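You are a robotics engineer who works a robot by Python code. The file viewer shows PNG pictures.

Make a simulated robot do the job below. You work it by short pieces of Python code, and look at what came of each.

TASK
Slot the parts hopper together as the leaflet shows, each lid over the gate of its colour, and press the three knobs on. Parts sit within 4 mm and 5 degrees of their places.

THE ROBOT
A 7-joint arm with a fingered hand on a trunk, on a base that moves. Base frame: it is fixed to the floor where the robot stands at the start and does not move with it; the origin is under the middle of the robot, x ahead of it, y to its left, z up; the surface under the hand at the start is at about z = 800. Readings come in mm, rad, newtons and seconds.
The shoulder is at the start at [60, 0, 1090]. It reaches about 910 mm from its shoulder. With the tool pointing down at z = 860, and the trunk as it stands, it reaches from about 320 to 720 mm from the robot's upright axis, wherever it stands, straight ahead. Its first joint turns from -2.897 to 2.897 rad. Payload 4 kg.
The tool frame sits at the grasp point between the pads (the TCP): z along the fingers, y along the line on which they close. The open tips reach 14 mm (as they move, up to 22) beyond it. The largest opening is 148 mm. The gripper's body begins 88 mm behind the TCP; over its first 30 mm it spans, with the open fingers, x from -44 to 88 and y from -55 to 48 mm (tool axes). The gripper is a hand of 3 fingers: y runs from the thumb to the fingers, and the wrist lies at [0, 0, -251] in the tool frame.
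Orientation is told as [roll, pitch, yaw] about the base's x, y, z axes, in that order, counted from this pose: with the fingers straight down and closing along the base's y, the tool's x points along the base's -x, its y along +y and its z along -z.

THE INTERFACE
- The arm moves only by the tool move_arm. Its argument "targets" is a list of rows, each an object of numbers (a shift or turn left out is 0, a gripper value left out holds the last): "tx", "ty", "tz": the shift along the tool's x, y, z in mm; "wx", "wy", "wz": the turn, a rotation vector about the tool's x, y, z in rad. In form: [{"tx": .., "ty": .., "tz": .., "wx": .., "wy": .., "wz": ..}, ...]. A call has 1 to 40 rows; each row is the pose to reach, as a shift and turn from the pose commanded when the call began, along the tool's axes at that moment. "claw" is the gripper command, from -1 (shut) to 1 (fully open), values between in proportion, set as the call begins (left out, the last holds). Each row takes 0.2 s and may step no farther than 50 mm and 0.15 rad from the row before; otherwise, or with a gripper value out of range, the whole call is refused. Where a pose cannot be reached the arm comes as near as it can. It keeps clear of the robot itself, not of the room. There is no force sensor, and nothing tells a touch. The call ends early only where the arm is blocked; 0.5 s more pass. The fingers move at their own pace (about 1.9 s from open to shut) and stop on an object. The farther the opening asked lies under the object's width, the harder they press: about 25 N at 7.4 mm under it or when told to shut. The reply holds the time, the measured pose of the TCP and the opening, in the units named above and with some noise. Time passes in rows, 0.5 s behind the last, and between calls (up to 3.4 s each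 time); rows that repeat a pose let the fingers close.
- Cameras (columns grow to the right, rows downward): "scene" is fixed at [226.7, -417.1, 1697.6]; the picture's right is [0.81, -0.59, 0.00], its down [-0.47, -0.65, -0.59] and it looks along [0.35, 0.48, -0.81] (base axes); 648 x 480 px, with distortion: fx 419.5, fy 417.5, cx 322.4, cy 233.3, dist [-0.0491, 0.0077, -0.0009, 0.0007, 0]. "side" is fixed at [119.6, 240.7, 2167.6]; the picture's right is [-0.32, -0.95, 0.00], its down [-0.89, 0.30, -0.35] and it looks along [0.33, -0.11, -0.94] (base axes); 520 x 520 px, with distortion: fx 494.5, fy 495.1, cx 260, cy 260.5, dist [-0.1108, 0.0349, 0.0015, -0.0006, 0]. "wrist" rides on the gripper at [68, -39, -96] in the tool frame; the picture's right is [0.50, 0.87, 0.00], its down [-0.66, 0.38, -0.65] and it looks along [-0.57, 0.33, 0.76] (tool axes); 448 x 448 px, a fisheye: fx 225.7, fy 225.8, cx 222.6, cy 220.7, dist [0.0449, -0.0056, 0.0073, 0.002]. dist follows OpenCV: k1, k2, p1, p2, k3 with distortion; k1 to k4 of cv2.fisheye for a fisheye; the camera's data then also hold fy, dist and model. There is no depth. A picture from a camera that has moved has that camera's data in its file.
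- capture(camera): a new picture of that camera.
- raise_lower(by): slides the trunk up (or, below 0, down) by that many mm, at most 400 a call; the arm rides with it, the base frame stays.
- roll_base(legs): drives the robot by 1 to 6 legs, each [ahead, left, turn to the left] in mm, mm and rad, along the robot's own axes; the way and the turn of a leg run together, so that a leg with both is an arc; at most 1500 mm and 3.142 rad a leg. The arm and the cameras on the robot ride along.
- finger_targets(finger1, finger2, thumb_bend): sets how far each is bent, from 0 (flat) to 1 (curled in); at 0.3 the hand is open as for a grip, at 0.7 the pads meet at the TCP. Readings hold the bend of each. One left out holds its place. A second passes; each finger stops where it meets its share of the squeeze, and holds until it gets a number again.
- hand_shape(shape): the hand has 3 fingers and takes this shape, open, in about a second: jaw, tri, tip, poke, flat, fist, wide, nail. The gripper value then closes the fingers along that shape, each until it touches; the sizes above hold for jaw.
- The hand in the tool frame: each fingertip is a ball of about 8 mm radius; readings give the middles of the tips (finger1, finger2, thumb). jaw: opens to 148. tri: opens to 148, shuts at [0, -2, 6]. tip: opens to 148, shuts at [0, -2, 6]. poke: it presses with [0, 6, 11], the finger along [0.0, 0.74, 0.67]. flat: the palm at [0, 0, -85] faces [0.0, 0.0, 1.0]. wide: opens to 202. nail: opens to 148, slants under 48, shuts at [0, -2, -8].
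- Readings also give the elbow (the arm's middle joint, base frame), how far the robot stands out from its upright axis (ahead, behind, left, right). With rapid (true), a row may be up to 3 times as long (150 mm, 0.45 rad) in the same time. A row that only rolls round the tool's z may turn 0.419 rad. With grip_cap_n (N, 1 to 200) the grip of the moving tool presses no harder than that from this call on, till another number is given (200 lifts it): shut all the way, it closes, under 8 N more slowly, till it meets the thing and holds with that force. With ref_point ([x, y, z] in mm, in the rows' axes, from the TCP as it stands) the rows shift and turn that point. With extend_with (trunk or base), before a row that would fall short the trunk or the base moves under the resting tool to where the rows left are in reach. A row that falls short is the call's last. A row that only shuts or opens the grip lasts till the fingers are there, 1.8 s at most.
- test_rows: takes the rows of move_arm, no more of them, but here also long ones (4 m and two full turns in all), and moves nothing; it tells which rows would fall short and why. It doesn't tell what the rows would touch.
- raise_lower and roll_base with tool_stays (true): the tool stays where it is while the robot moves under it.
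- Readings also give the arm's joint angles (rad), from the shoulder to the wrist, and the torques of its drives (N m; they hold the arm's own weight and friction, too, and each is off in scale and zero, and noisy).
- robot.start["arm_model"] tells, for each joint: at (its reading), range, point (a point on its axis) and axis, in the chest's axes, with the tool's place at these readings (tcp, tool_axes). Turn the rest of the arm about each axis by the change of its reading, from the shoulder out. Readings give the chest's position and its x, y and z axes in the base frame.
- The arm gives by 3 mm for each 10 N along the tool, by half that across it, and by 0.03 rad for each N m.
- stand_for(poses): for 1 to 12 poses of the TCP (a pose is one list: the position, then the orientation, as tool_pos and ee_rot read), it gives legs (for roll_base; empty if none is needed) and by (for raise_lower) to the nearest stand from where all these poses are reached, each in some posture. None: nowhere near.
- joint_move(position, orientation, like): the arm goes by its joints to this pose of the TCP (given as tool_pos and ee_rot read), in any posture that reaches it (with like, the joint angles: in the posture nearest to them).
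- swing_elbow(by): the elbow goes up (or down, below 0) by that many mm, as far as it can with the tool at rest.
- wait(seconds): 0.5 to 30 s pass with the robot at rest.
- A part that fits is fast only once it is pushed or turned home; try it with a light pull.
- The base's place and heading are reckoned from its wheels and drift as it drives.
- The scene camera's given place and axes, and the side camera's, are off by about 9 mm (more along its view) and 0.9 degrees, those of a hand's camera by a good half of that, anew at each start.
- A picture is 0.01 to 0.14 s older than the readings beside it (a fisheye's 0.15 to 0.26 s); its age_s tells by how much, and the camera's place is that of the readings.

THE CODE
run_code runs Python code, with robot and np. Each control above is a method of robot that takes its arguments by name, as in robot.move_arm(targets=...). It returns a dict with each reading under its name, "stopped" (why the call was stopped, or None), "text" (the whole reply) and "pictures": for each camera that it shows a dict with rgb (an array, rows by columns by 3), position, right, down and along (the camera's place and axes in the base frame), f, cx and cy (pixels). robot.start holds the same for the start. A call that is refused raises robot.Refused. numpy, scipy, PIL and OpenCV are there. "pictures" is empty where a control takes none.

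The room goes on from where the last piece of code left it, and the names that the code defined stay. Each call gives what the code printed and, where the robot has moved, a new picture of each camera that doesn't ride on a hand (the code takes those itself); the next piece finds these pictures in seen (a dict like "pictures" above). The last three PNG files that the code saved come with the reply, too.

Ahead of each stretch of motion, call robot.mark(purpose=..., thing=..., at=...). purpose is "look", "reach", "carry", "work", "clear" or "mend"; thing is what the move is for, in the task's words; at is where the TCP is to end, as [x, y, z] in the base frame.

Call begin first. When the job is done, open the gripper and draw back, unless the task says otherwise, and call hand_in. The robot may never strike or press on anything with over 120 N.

Request:
begin()

```text
The code runs in /workdir/runs/start0.
clock: 0.0
tool_pos: [387.9, 79.2, 1041.0]
ee_rot: [0.0, -0.003, 0.0]
grip_width: 148.5
shape: jaw
bend: [0.3, 0.3, 0.3]
fingertips: [[71.7, 41.0, 5.8], [-70.5, 41.5, 6.2], [0.2, -82.0, 6.6]]
joint angles: [-0.682, 0.014, -0.45, 2.096, 0.007, 1.031, -1.342]
joint torques: [0.23, -7.17, -0.31, -6.27, -0.05, 0.05, 0.02]
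elbow: [101.0, 10.8, 1424.0]
trunk travel left (down, up): [-525.0, 65.0]
robot x, y, heading: [1.3, -0.7, 0.001]
stands out: [471.0, 285.0, 327.0, 261.0]
chest position: [0.2, 1.2, 1090.2]
chest axes: [[1.0, 0.0, 0.0], [0.0, 1.0, -0.0001], [0.0, 0.0001, 1.0]]
at 0 s; pictures: scene, side
```

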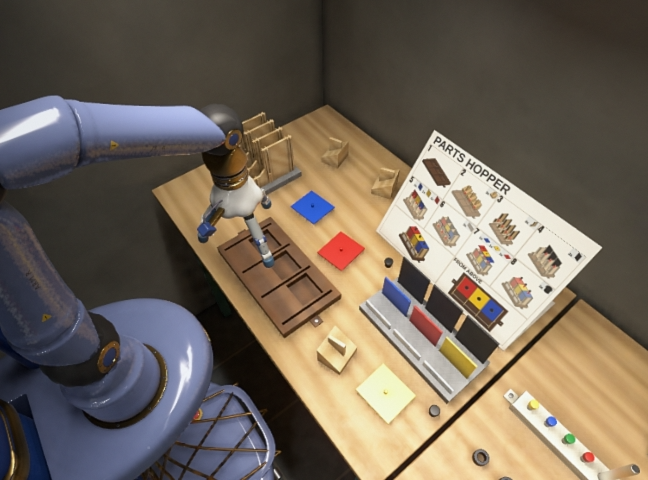

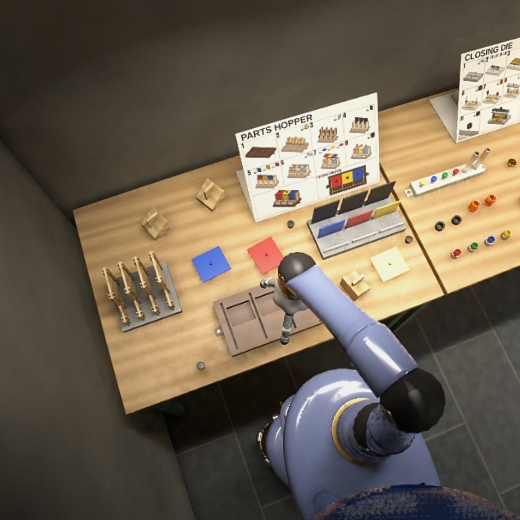

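```python
import numpy as np, cv2, json
from PIL import Image
print(robot.start.keys())
print(robot.start['arm_model'])
for k,v in robot.start['pictures'].items():
    print(k,{a:b for a,b in v.items() if a!='rgb'})
def up(im,box,s,name):
    x0,y0,x1,y1=box
    c=cv2.resize(np.ascontiguousarray(im[y0:y1,x0:x1]),None,fx=s,fy=s,interpolation=cv2.INTER_CUBIC)
    Image.fromarray(c).save(name)
sc=robot.start['pictures']['scene']['rgb']; sd=robot.start['pictures']['side']['rgb']
up(sc,(370,120,610,360),5,'leaf.png')
up(sd,(225,85,395,230),7,'leaf2.png')
r=robot.capture(camera='wrist')
print(r['text'])
w=r['pictures']['wrist']
print({a:b for a,b in w.items() if a!='rgb'})
up(w['rgb'],(0,0,448,448),2,'w.png')
```

```text
dict_keys(['stopped', 'text', 'clock', 'tool_pos', 'ee_rot', 'grip_width', 'shape', 'bend', 'fingertips', 'joint angles', 'joint torques', 'elbow', 'trunk travel left (down, up)', 'robot x, y, heading', 'stands out', 'chest position', 'chest axes', 'pictures', 'arm_model'])
{'at': [-0.6826, 0.01396, -0.45047, 2.09562, 0.00663, 1.03219, -1.34181], 'range': [[-2.86234, 2.86234], [-1.46608, 2.05949], [-2.56563, 2.56563], [0.03491, 2.56563], [-2.86234, 2.86234], [-2.00713, 2.00713], [-3.00197, 3.00197]], 'point': [[60.0, -0.1, -161.7], [60.0, -0.1, 0.2], [61.1, 0.8, 101.2], [99.2, 11.3, 336.3], [203.9, 35.9, 314.7], [387.9, 78.7, 202.1], [388.0, 78.7, 132.1]], 'axis': [[0.0, 0.0001, -1.0], [-0.6309, 0.7759, 0.0001], [0.0109, 0.0088, 0.9999], [-0.2302, 0.9731, -0.006], [0.8367, 0.1948, -0.5119], [-0.2269, 0.9739, -0.0004], [0.0012, -0.0001, -1.0]], 'slides': [False, False, False, False, False, False, False], 'tcp': [388.2, 78.7, -48.6], 'tool_axes': [[-1.0, 0.0001, -0.0012], [0.0001, 1.0, -0.0001], [0.0012, -0.0001, -1.0]]}
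scene {'position': array([ 226.7, -417.1, 1697.6]), 'right': array([ 0.8109, -0.5852,  0.    ]), 'down': array([-0.4711, -0.6528, -0.5933]), 'along': array([ 0.3472,  0.4811, -0.805 ]), 'f': 419.5, 'cx': 322.4, 'cy': 233.3, 'fy': 417.5, 'dist': array([-0.0491,  0.0077, -0.0009,  0.0007,  0.    ]), 'model': 'radial', 'age_s': 0.032}
wrist {'position': array([ 320.3,   40.6, 1138. ]), 'right': array([-0.4997,  0.8662, -0.0009]), 'down': array([0.655 , 0.3785, 0.6539]), 'along': array([ 0.5669,  0.3262, -0.7565]), 'f': 225.7, 'cx': 222.6, 'cy': 220.7, 'fy': 225.8, 'dist': array([ 0.0449, -0.0056,  0.0073,  0.002 ]), 'model': 'fisheye', 'age_s': 0.201}
side {'position': array([ 119.6,  240.7, 2167.6]), 'right': array([-0.3223, -0.9466,  0.    ]), 'down': array([-0.8875,  0.3021, -0.348 ]), 'along': array([ 0.3295, -0.1122, -0.9375]), 'f': 494.5, 'cx': 260.0, 'cy': 260.5, 'fy': 495.1, 'dist': array([-0.1108,  0.0349,  0.0015, -0.0006,  0.    ]), 'model': 'radial', 'age_s': 0.039}
taken
{'position': array([ 320.3,   40.6, 1138. ]), 'right': array([-0.4997,  0.8662, -0.0009]), 'down': array([0.655 , 0.3785, 0.6539]), 'along': array([ 0.5669,  0.3262, -0.7565]), 'f': 225.7, 'cx': 222.6, 'cy': 220.7, 'fy': 225.8, 'dist': array([ 0.0449, -0.0056,  0.0073,  0.002 ]), 'model': 'fisheye', 'age_s': 0.201}
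at 0 s; pictures: leaf.png, leaf2.png, w.png
```

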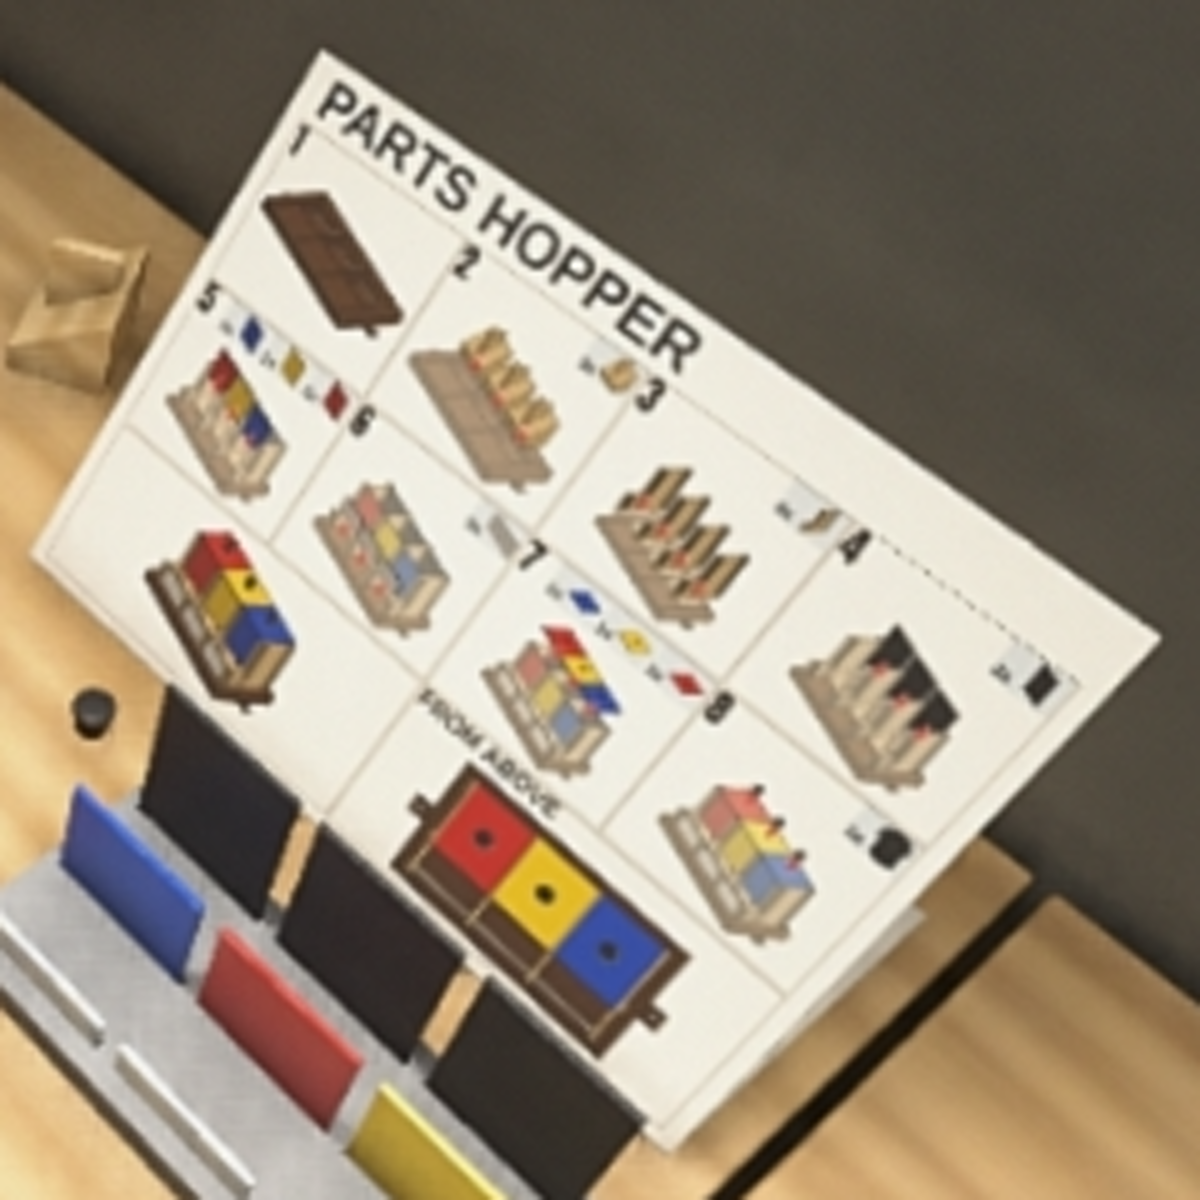

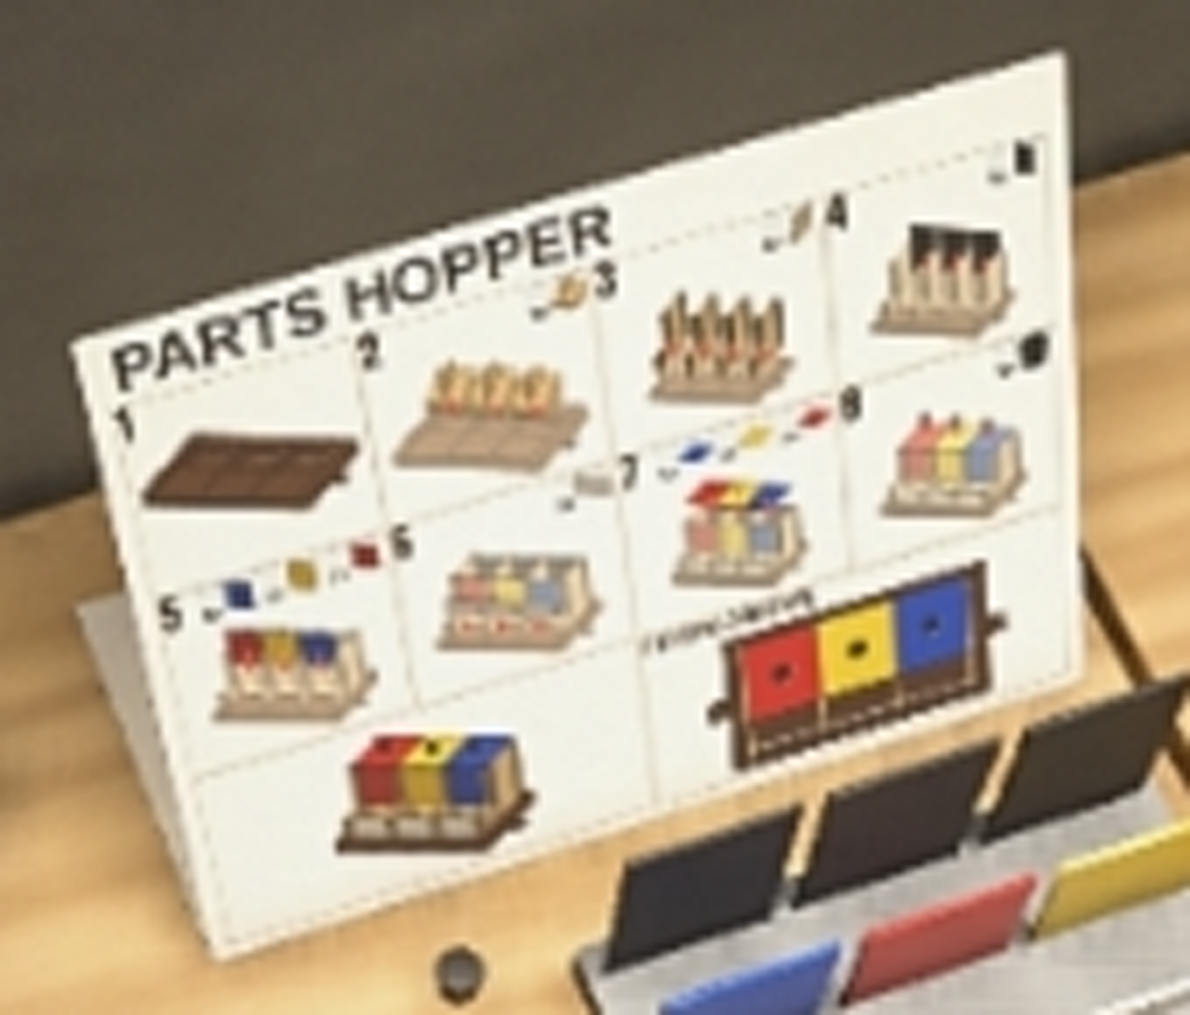

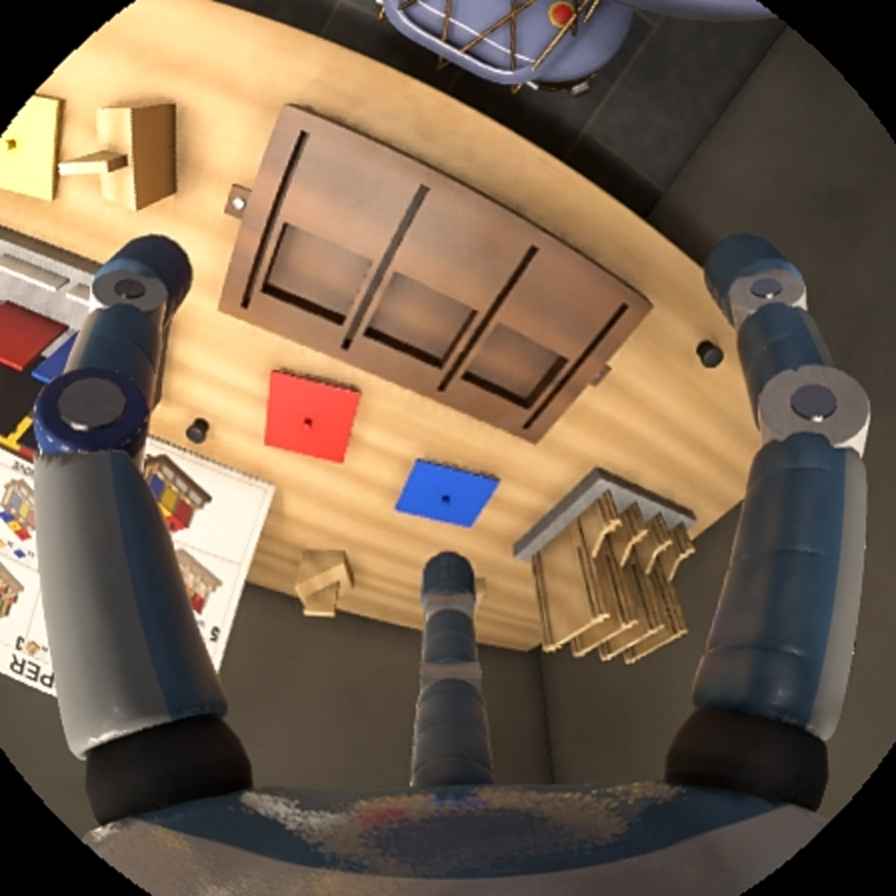

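```python
def avg(cam,n=6):
    ims=[];
    for i in range(n):
        r=robot.capture(camera=cam); p=r['pictures'][cam]; ims.append(p['rgb'].astype(np.float32))
    q=dict(p); q['rgbf']=np.mean(ims,0); q['rgb']=np.clip(q['rgbf']+.5,0,255).astype(np.uint8)
    return q
S0=avg('scene',10); D0=avg('side',10); W0=avg('wrist',10)
print(robot.capture(camera='wrist').keys())
def up(im,box,s,name,gamma=1.0,grid=0):
    x0,y0,x1,y1=box
    c=cv2.resize(np.ascontiguousarray(im[y0:y1,x0:x1]),None,fx=s,fy=s,interpolation=cv2.INTER_LANCZOS4)
    if gamma!=1: c=(255*(np.clip(c,0,255)/255.)**gamma)
    c=np.clip(c,0,255).astype(np.uint8).copy()
    if grid:
        for x in range((x0+grid-1)//grid*grid,x1,grid):
            X=int((x-x0+.5)*s); cv2.line(c,(X,0),(X,8),(0,255,255),1); cv2.putText(c,str(x),(X-12,20),0,.4,(0,255,255),1)
        for y in range((y0+grid-1)//grid*grid,y1,grid):
            Y=int((y-y0+.5)*s); cv2.line(c,(0,Y),(8,Y),(0,255,255),1); cv2.putText(c,str(y),(10,Y+4),0,.4,(0,255,255),1)
    Image.fromarray(c).save(name)
up(S0['rgbf'],(200,95,420,275),6,'a.png',grid=10)
up(S0['rgbf'],(290,240,510,440),6,'b.png',grid=10)
up(D0['rgbf'],(90,170,300,380),6,'c.png',grid=10)
```

```text
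dict_keys(['stopped', 'text', 'taken', 'pictures'])
at 0 s; pictures: a.png, b.png, c.png
```

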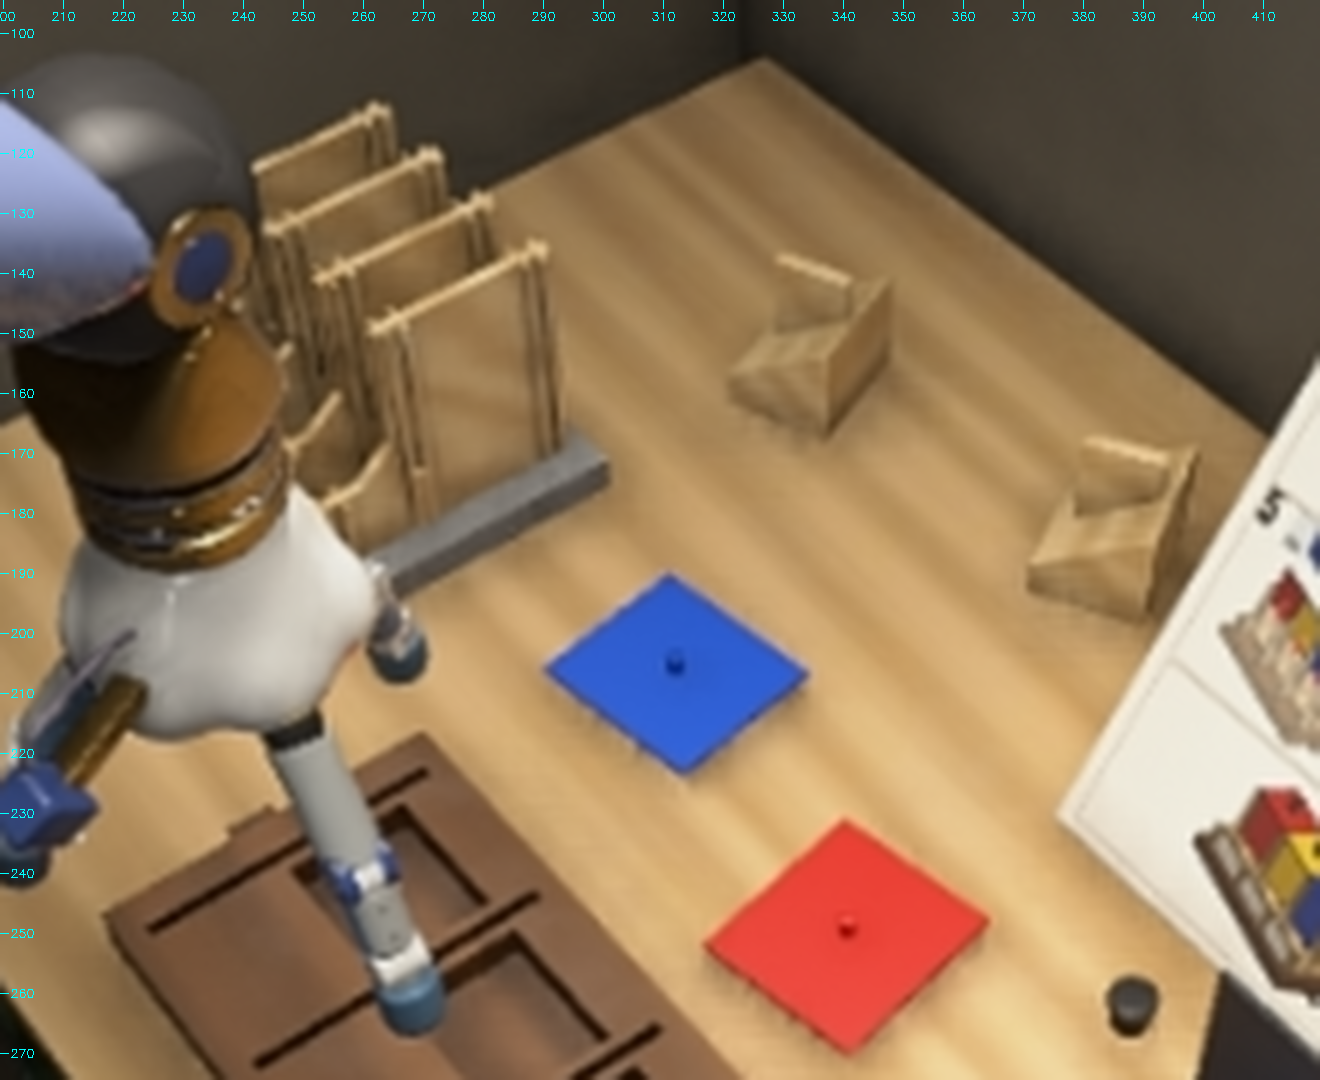

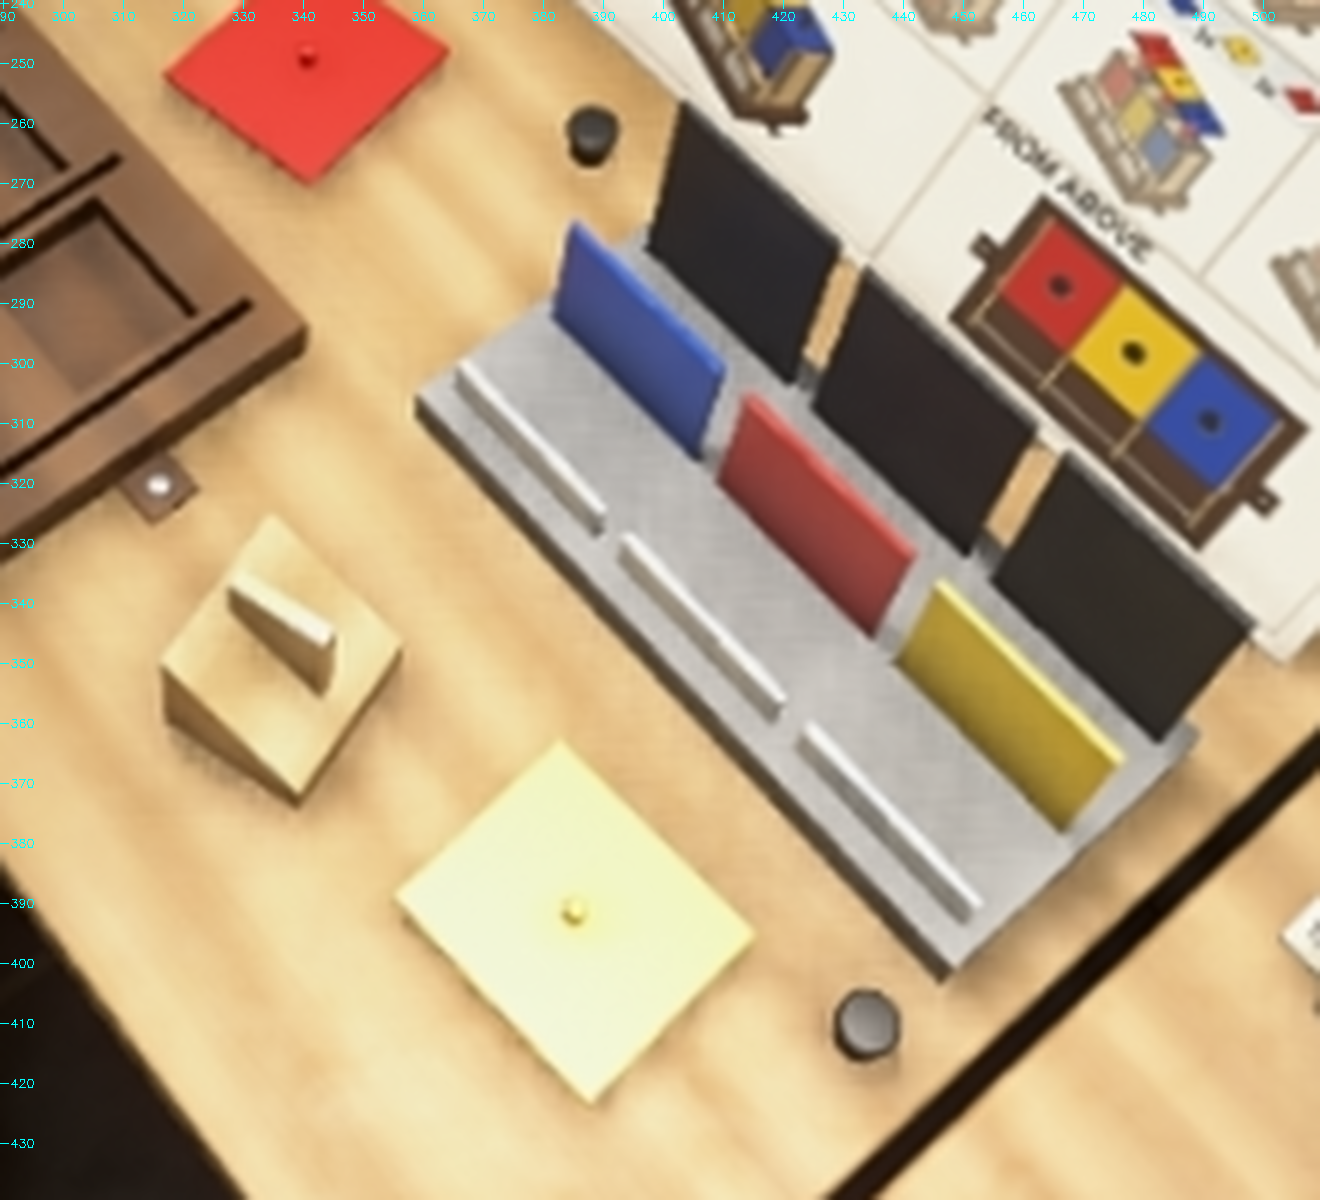

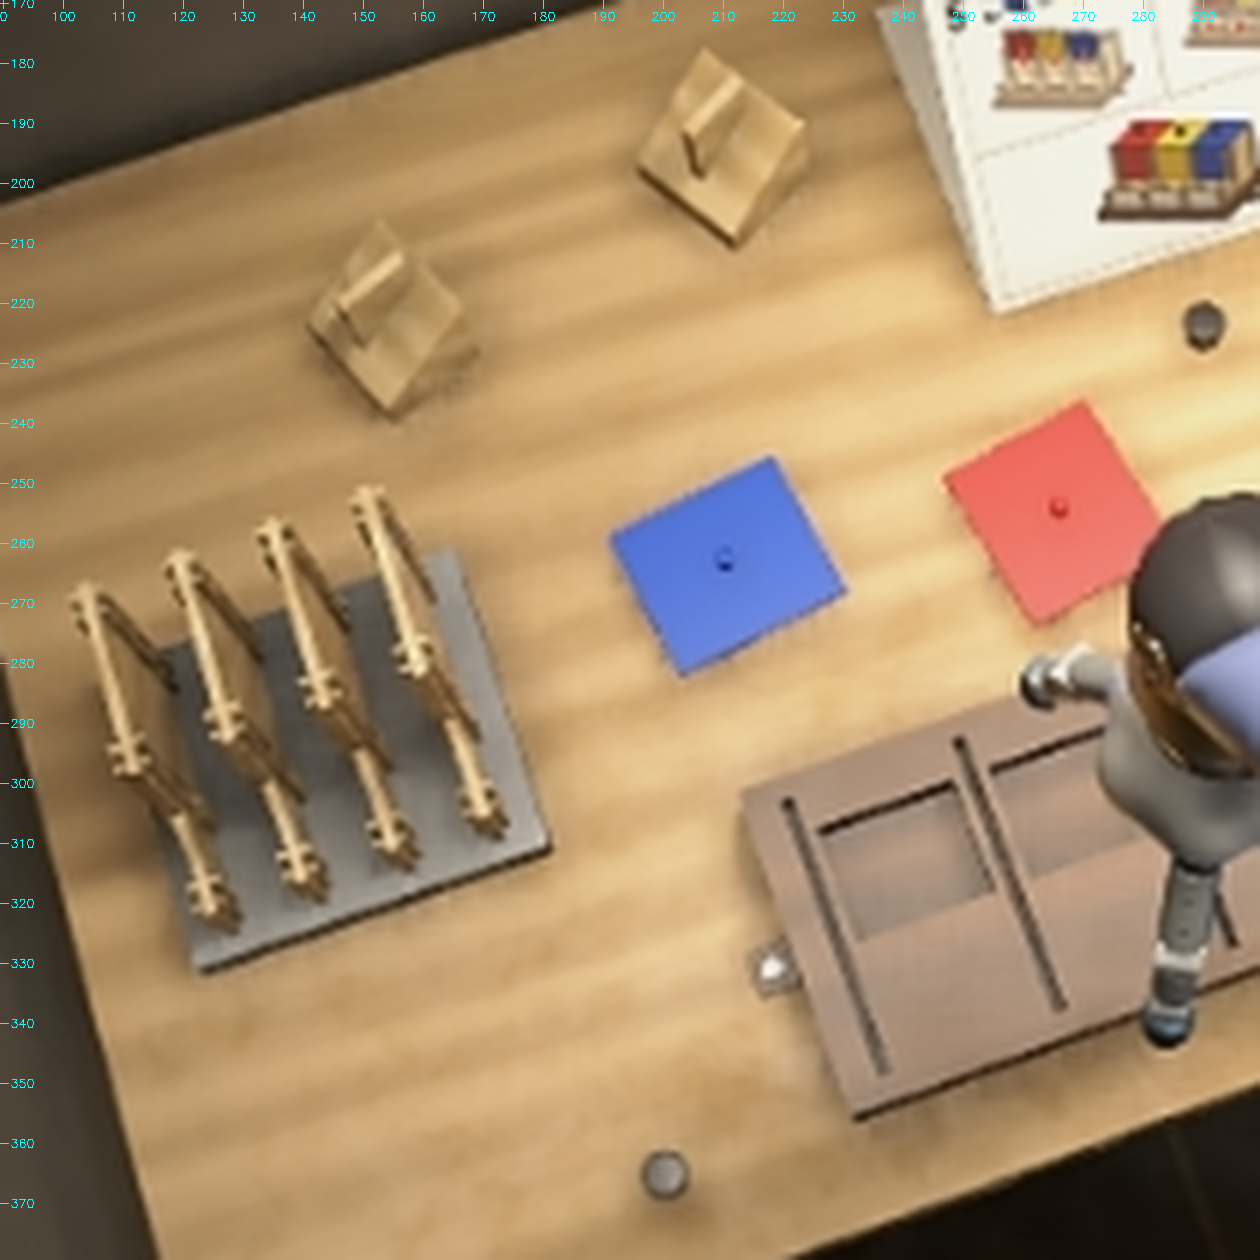

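```python
up(D0['rgbf'],(270,165,430,325),8,'a.png',grid=10)
up(W0['rgbf'],(30,30,380,350),4,'b.png',grid=20)
# rectify the leaflet from the scene camera
src=np.float32([[370+322/5,120+48/5],[370+1162/5,120+636/5],[370+668/5,120+1150/5],[370+30/5,120+553/5]])-0.5
dst=np.float32([[0,0],[1500,0],[1500,1150],[0,1150]])
H=cv2.getPerspectiveTransform(src,dst)
Image.fromarray(np.clip(cv2.warpPerspective(S0['rgbf'],H,(1500,1150),flags=cv2.INTER_LANCZOS4),0,255).astype(np.uint8)).save('c.png')
```

```text
at 0 s; pictures: a.png, b.png, c.png
```

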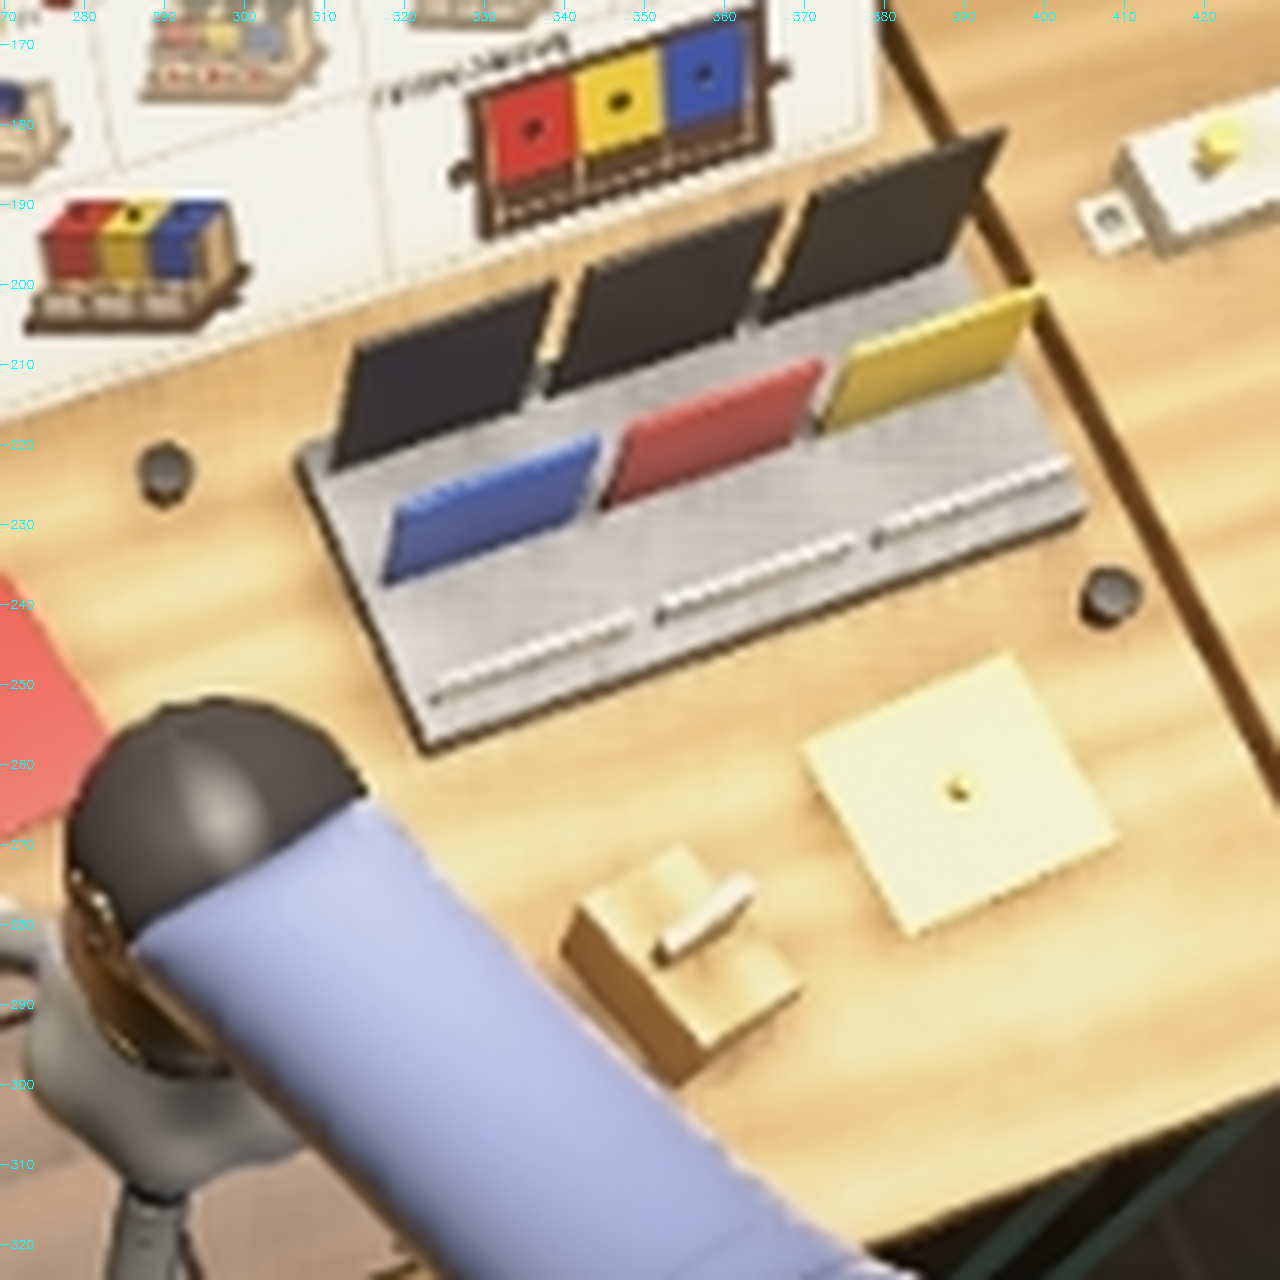

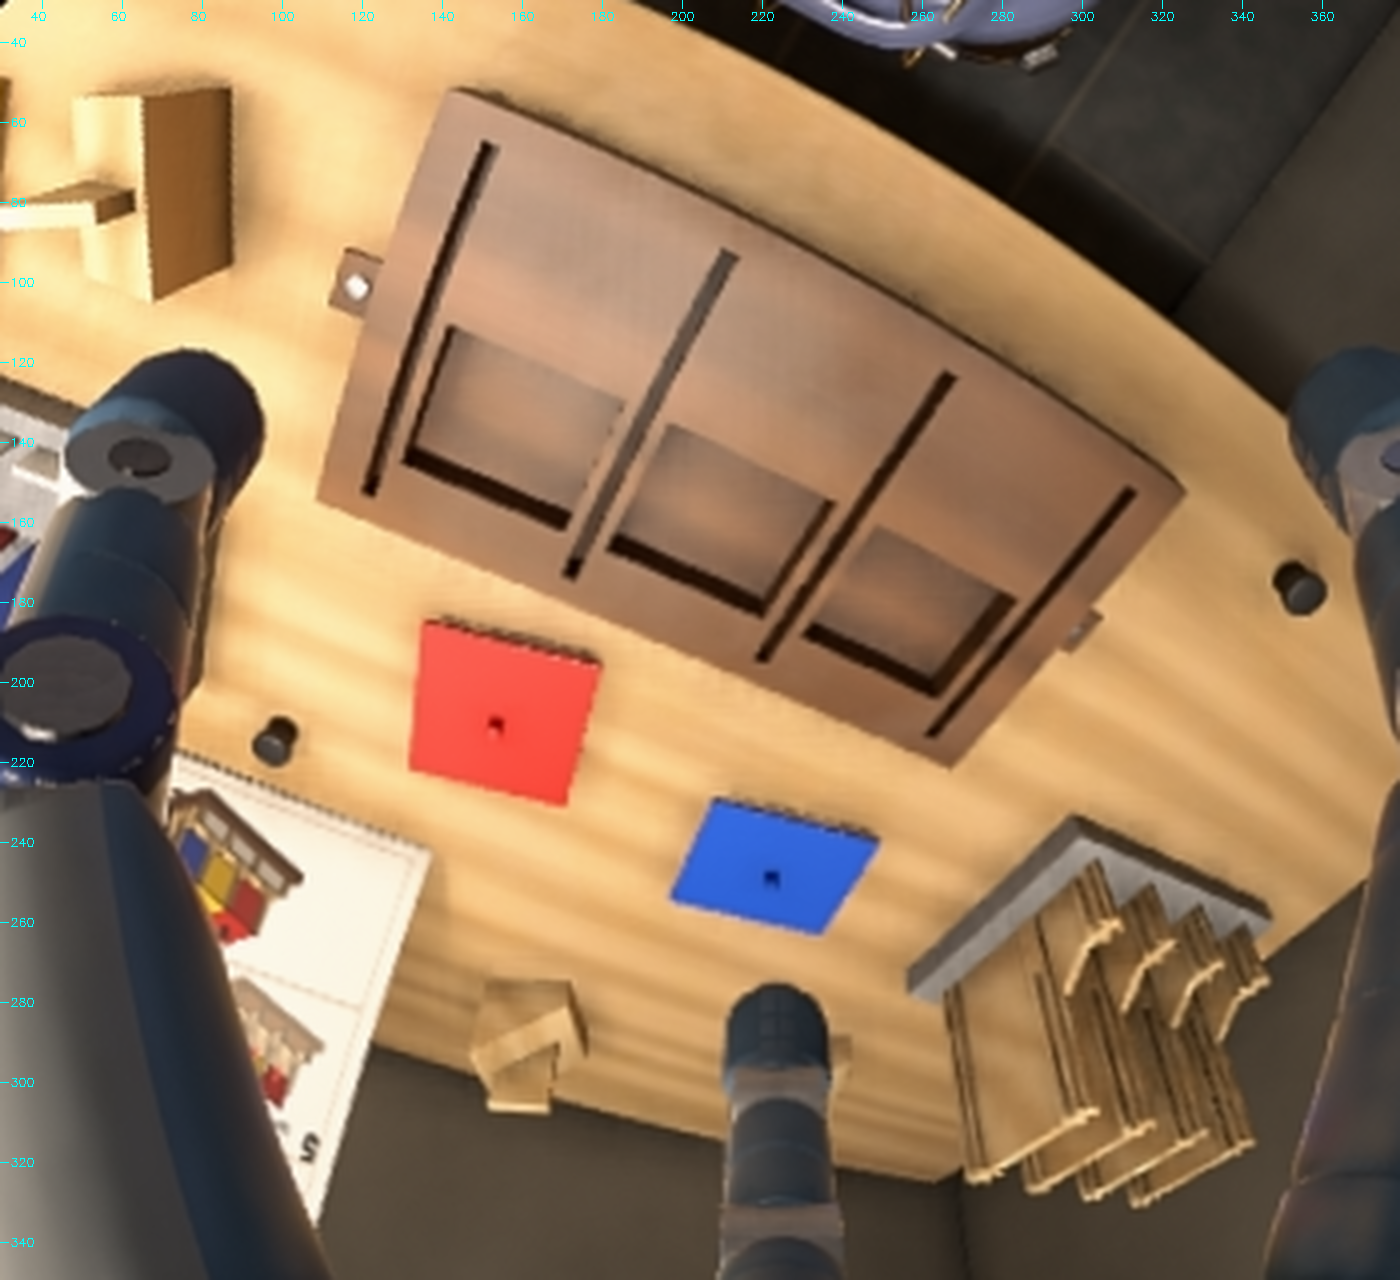

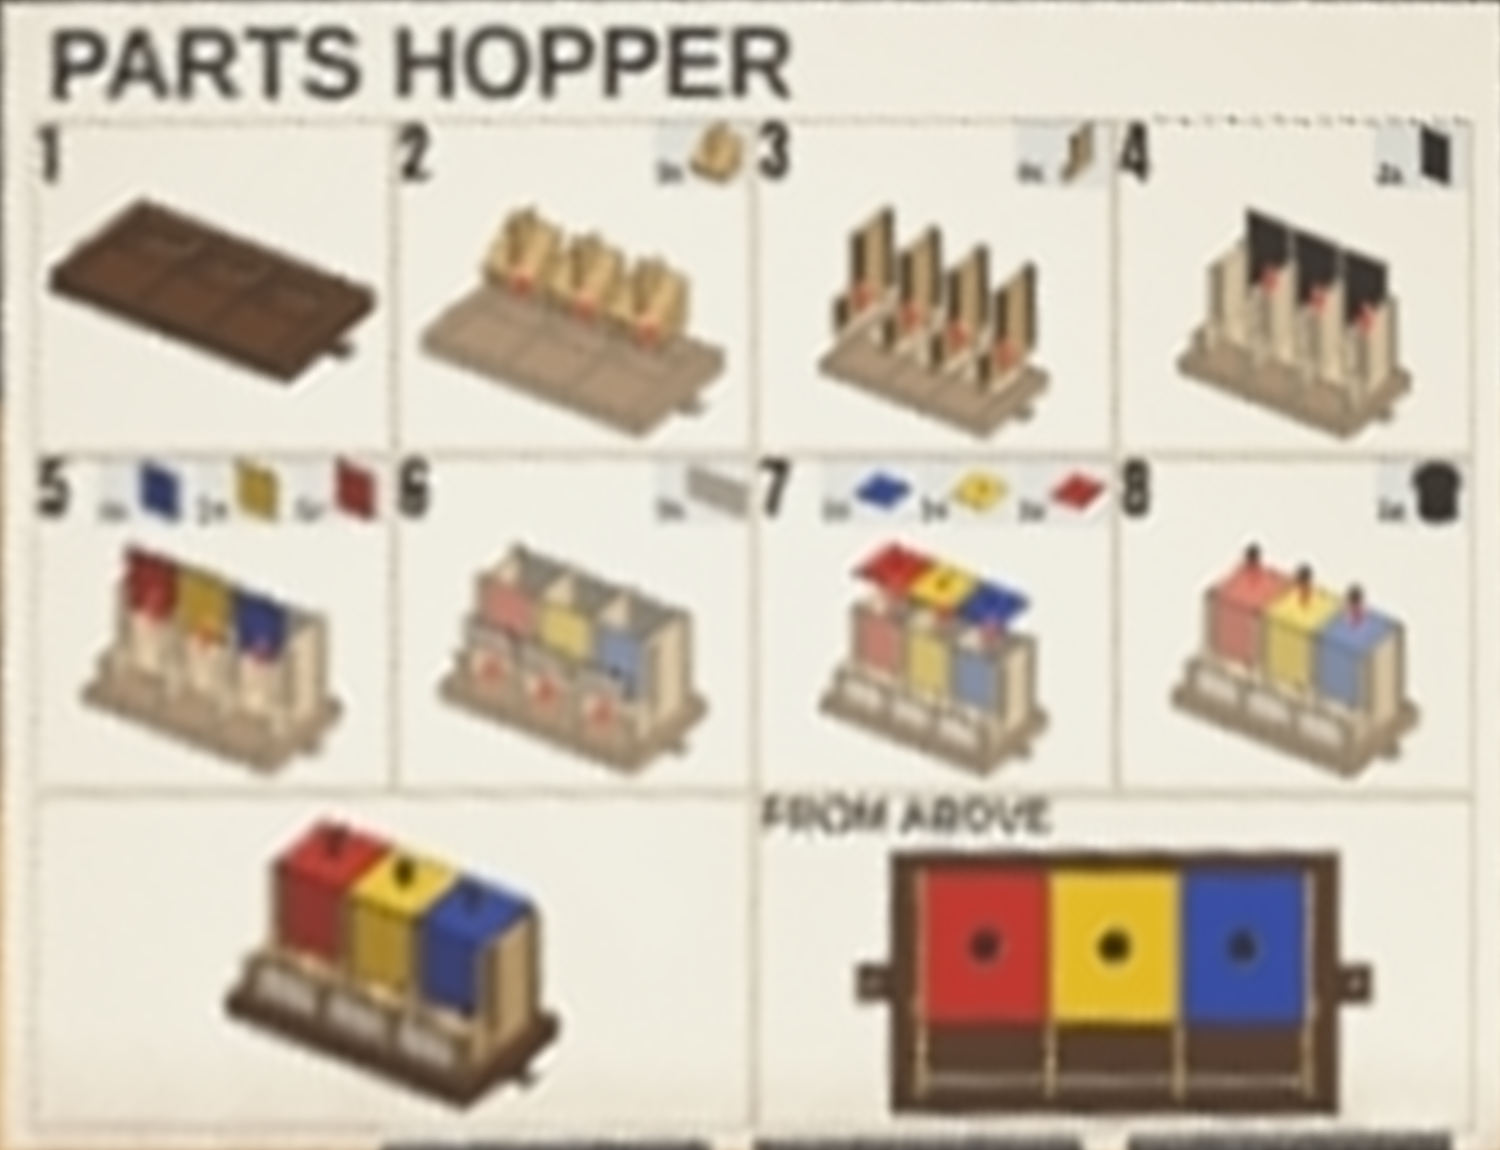

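```python
lib=r'''
import numpy as np, cv2
from PIL import Image
from scipy.spatial.transform import Rotation as Rot
from scipy.optimize import least_squares
def camR(c):
    R=np.array([c['right'],c['down'],c['along']],float).T
    u,s,vt=np.linalg.svd(R); return u@vt
def proj(c,P):
    P=np.atleast_2d(np.array(P,float)); q=(P-c['position'])@camR(c); d=c['dist']
    if c['model']=='fisheye':
        r=np.hypot(q[:,0],q[:,1])+1e-12; t=np.arctan2(r,q[:,2])
        td=t*(1+d[0]*t**2+d[1]*t**4+d[2]*t**6+d[3]*t**8)
        x=q[:,0]/r*td; y=q[:,1]/r*td
    else:
        a=q[:,0]/q[:,2]; b=q[:,1]/q[:,2]; r2=a*a+b*b; k=1+d[0]*r2+d[1]*r2**2+d[4]*r2**3
        x=a*k+2*d[2]*a*b+d[3]*(r2+2*a*a); y=b*k+d[2]*(r2+2*b*b)+2*d[3]*a*b
    return np.stack([c['f']*x+c['cx'],c['fy']*y+c['cy']],1)
def rays(c,uv):
    uv=np.atleast_2d(np.array(uv,float)); x=(uv[:,0]-c['cx'])/c['f']; y=(uv[:,1]-c['cy'])/c['fy']; d=c['dist']
    if c['model']=='fisheye':
        td=np.hypot(x,y)+1e-12; t=td.copy()
        for i in range(30): t=td/(1+d[0]*t**2+d[1]*t**4+d[2]*t**6+d[3]*t**8)
        v=np.stack([x/td*np.sin(t),y/td*np.sin(t),np.cos(t)],1)
    else:
        a=x.copy(); b=y.copy()
        for i in range(30):
            r2=a*a+b*b; k=1+d[0]*r2+d[1]*r2**2+d[4]*r2**3
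            a,b=(x-2*d[2]*a*b-d[3]*(r2+2*a*a))/k,(y-d[2]*(r2+2*b*b)-2*d[3]*a*b)/k
        v=np.stack([a,b,np.ones_like(a)],1); v/=np.linalg.norm(v,axis=1)[:,None]
    return v@camR(c).T
def onz(c,uv,z):
    v=rays(c,uv); t=(z-c['position'][2])/v[:,2]; return c['position']+v*t[:,None]
def onplane(c,uv,p,n):
    v=rays(c,uv); n=np.array(n,float); t=((np.array(p)-c['position'])@n)/(v@n); return c['position']+v*t[:,None]
def tri(obs):
    A=np.zeros((3,3)); b=np.zeros(3)
    for c,uv in obs:
        v=rays(c,uv)[0]; M=np.eye(3)-np.outer(v,v); A+=M; b+=M@c['position']
    P=np.linalg.solve(A,b)
    return P,[np.round(proj(c,P)[0]-uv,1) for c,uv in obs]
def adj(c,p):
    c=dict(c); R=Rot.from_rotvec(p[3:6]).as_matrix()@camR(c)
    c['position']=c['position']+p[:3]; c['right'],c['down'],c['along']=R.T; return c
def up(im,box,s,name=None,gamma=1.0,grid=0):
    x0,y0,x1,y1=box
    c=cv2.resize(np.ascontiguousarray(im[y0:y1,x0:x1]).astype(np.float32),None,fx=s,fy=s,interpolation=cv2.INTER_CUBIC)
    c=(255*(np.clip(c,0,255)/255.)**gamma)
    c=np.clip(c,0,255).astype(np.uint8).copy()
    if grid:
        for x in range((x0+grid-1)//grid*grid,x1,grid):
            X=int((x-x0+.5)*s); cv2.line(c,(X,0),(X,8),(0,255,255),1); cv2.putText(c,str(x),(X-12,20),0,.4,(0,255,255),1)
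        for y in range((y0+grid-1)//grid*grid,y1,grid):
            Y=int((y-y0+.5)*s); cv2.line(c,(0,Y),(8,Y),(0,255,255),1); cv2.putText(c,str(y),(10,Y+4),0,.4,(0,255,255),1)
    if name: Image.fromarray(c).save(name)
    return c
def px(box,s,*pts):
    return np.array([[box[0]+(p[0]+.5)/s-.5,box[1]+(p[1]+.5)/s-.5] for p in pts]).squeeze()
def ortho(c,x0,x1,y0,y1,z,s,name=None,gamma=1.0,grid=10,lines=None):
    # top view: picture right = -y, up = +x
    ys=y1-(np.arange(int((y1-y0)*s))+.5)/s; xs=x1-(np.arange(int((x1-x0)*s))+.5)/s
    Y,X=np.meshgrid(ys,xs); uv=proj(c,np.stack([X.ravel(),Y.ravel(),np.full(X.size,z)],1)).reshape(X.shape+(2,)).astype(np.float32)
    im=cv2.remap(c['rgbf'],uv[...,0],uv[...,1],cv2.INTER_CUBIC)
    im=(255*(np.clip(im,0,255)/255.)**gamma).astype(np.uint8).copy()
    if grid:
        for y in range(int(np.ceil(y0/grid))*grid,int(y1),grid):
            U=int((y1-y)*s); cv2.line(im,(U,0),(U,8),(0,255,255),1); cv2.putText(im,str(y),(U-12,20),0,.4,(0,255,255),1)
        for x in range(int(np.ceil(x0/grid))*grid,int(x1),grid):
            V=int((x1-x)*s); cv2.line(im,(0,V),(8,V),(0,255,255),1); cv2.putText(im,str(x),(10,V+4),0,.4,(0,255,255),1)
    for L in (lines or []):
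        L=np.array(L,float); q=np.stack([(y1-L[:,1])*s-.5,(x1-L[:,0])*s-.5],1)
        cv2.polylines(im,[np.round(q*16).astype(np.int32)],False,(0,255,0),1,cv2.LINE_AA,4)
    if name: Image.fromarray(im).save(name)
    return im
'''
open('lib.py','w').write(lib); exec(lib)
np.set_printoptions(precision=2,suppress=True,linewidth=150)
bA=(200,95);bB=(290,240);bC=(90,170);bD=(270,165);bW=(30,30)
sA=lambda *p:px(bA,6,p); sB=lambda *p:px(bB,6,p); dC=lambda *p:px(bC,6,p); dD=lambda *p:px(bD,8,p); wW=lambda *p:px(bW,4,p)
pts={
'blue_BL':dict(s=sA(669,572),d=dC(608,537),w=wW(822,934)),
'blue_BR':dict(s=sA(810,674),d=dC(773,456),w=wW(670,898)),
'blue_FR':dict(s=sA(683,774),d=dC(848,592),w=wW(714,799)),
'blue_FL':dict(s=sA(543,669),d=dC(682,678),w=wW(880,840)),
'red_BL':dict(s=sA(845,818),d=dC(942,478),w=wW(566,806)),
'red_BR':dict(s=sA(991,920),d=dC(1084,399),w=wW(409,769)),
'red_FL':dict(s=sA(703,944),d=dC(1038,627),w=wW(601,662)),
'red_FR':dict(s=sA(849,1054),w=wW(426,622)),
'base_BL':dict(s=sA(424,731),d=dC(741,793),w=wW(951,769)),
'base_FL':dict(s=sA(104,914),d=dC(853,1114),w=wW(1186,491)),
'base_BR':dict(s=sB(308,326),w=wW(316,498)),
'slot0_B':dict(s=sA(427,771),d=dC(787,798),w=wW(930,738)),
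'slot0_F':dict(s=sA(150,930),d=dC(885,1074),w=wW(1132,489)),
'slot1_B':dict(s=sA(537,895),d=dC(958,737),w=wW(761,661)),
'slot1_F':dict(s=sA(256,1064),d=dC(1062,1009),w=wW(950,373)),
'slot2_B':dict(s=sA(659,1027),w=wW(570,579)),
'slot3_B':dict(s=sB(250,302),w=wW(369,495)),
'screwR':dict(s=sB(158,485),w=wW(357,286)),
'knobM':dict(s=sA(1133,996),d=dD(165,468),w=wW(272,746)),
'knobL':dict(d=dC(664,1173),w=wW(1304,594)),
'knobR':dict(s=sB(868,1023),d=dD(1112,592)),
'yel_BL':dict(s=sB(561,739),d=dD(802,750)),
'yel_BR':dict(s=sB(757,934),d=dD(1010,650)),
'yel_FR':dict(s=sB(592,1104),d=dD(1119,836)),
'yel_FL':dict(s=sB(394,897),d=dD(910,936)),
'rack_FL':dict(s=sB(416,397),d=dD(428,745)),
'rack_FR':dict(s=sB(949,967),d=dD(1087,507)),
'leaf_L':dict(s=sA(1057,816),d=dC(997,313),w=wW(433,850)),
'tab_BL':dict(s=sA(765,57),w=wW(935,1181)),
'drack_FR':dict(d=dC(551,843),w=wW(1078,838)),
'drack_BR':dict(s=sA(609,459),d=dC(453,549),w=wW(913,992)),
'blk0_TL':dict(s=sB(684,100),d=dD(357,346)),
'blk2_TR':dict(s=sB(1254,624),d=dD(1006,128)),
'gb_TL':dict(s=sB(576,223),d=dD(399,505)),
'gy_TR':dict(s=sB(1123,761),d=dD(1043,288)),
}
C0=dict(s=S0,d=D0,w=W0)
for k,o in pts.items():
    P,e=tri([(C0[c],uv) for c,uv in o.items()]); print(k,P,e)
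```

```text
blue_BL [673.92 270.7  800.28] [array([-2.5, -0.6]), array([-0.9, -0.9]), array([-2.9, -1.2])]
blue_BR [691.8  180.6  797.08] [array([-2.4, -0.3]), array([-1. , -1.4]), array([-2.4, -1.5])]
blue_FR [610.88 167.24 795.91] [array([-2.2, -0.3]), array([-1.1, -1.2]), array([-2.6, -1.6])]
blue_FL [592.7  256.74 797.85] [array([-2.5, -0.6]), array([-0.8, -0.9]), array([-3.1, -1.3])]
red_BL [655.08 103.66 794.91] [array([-2.1,  0.1]), array([-0.9, -1.8]), array([-1.6, -1.5])]
red_BR [672.95  21.32 795.2 ] [array([-1.9,  0.3]), array([-0.5, -2. ]), array([-0.7, -1.4])]
red_FL [564.91  84.88 792.22] [array([-1.9,  0.6]), array([-1.2, -1.2]), array([-2.1, -0.8])]
red_FR [590.14   5.59 784.7 ] [array([-0. ,  0.1]), array([0. , 0.1])]
base_BL [522.52 246.46 814.84] [array([-2.8, -1.1]), array([-0.8, -0.6]), array([-4.1, -1.7])]
base_FL [357.88 241.18 816.76] [array([-3.3, -1.6]), array([-0.1,  0.2]), array([-6. , -0.5])]
base_BR [540.24 -56.79 803.87] [array([-0.4,  0.7]), array([-0.1,  1.1])]
slot0_B [512.86 226.91 813.6 ] [array([-2.5, -1.2]), array([-0.9, -0.4]), array([-4.2, -1.8])]
slot0_F [370.55 222.33 815.49] [array([-3. , -1.4]), array([-0.2,  0.4]), array([-5.9, -0.5])]
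slot1_B [517.54 141.52 808.45] [array([-1.9, -0.5]), array([-1.3, -0.5]), array([-3.5, -1.6])]
slot1_F [374.4  137.09 810.2 ] [array([-2.7, -0.3]), array([-0.8,  0.4]), array([-5.7,  0.6])]
slot2_B [529.6   58.89 793.98] [array([-0. ,  0.1]), array([0. , 0.1])]
slot3_B [528.02 -34.51 804.04] [array([-0.3,  0.7]), array([-0.1,  1.1])]
screwR [453.91 -71.92 787.86] [array([-1.1,  1.2]), array([-0.6,  2.3])]
knobM [690.57 -50.01 803.99] [array([-2.1,  1.1]), array([-0.2, -2.1]), array([ 0.1, -0.3])]
knobL [356.47 329.49 823.39] [array([0.4, 0.9]), array([-0.8,  1.2])]
knobR [ 532.58 -379.53  787.47] [array([-2.5,  1.8]), array([-0.5, -2. ])]
yel_BL [ 512.4  -240.07  786.52] [array([-2.5,  1.8]), array([-0.6, -2.2])]
yel_BR [ 524.67 -334.05  781.71] [array([-2.3,  1.6]), array([-0.5, -1.9])]
yel_FR [ 441.98 -342.97  778.56] [array([-1.8,  1.5]), array([-0.5, -1.5])]
yel_FL [ 429.8  -249.07  784.95] [array([-1.6,  1.3]), array([-0.5, -1.4])]
rack_FL [ 554.05 -103.86  798.56] [array([-1.7,  1.2]), array([-0.4, -1.6])]
rack_FR [ 566.26 -382.81  793.75] [array([-2.6,  1.7]), array([-0.4, -2.1])]
leaf_L [733.04  48.73 792.43] [array([-2.1,  0.6]), array([-1. , -1.7]), array([-1.4, -0.9])]
tab_BL [966.09 587.95 785.1 ] [array([-1.4, -1.3]), array([-1.5, -0.8])]
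drack_FR [521.23 336.55 824.54] [array([-0. ,  0.5]), array([-0.5,  0.4])]
drack_BR [687.73 344.58 809.6 ] [array([-2.9, -0.8]), array([-0.8, -0.6]), array([-3.6, -1. ])]
blk0_TL [ 667.14 -106.98  914.54] [array([-2.3,  1.5]), array([-0.2, -2.1])]
blk2_TR [ 678.62 -368.11  911.03] [array([-4. ,  2.1]), array([-0.1, -3. ])]
gb_TL [ 619.64 -108.91  874.96] [array([-2. ,  1.3]), array([-0.3, -1.9])]
gy_TR [ 630.19 -371.96  869.84] [array([-3.7,  2.1]), array([-0.2, -2.8])]
at 0 s; pictures: none, as the robot has not moved
```

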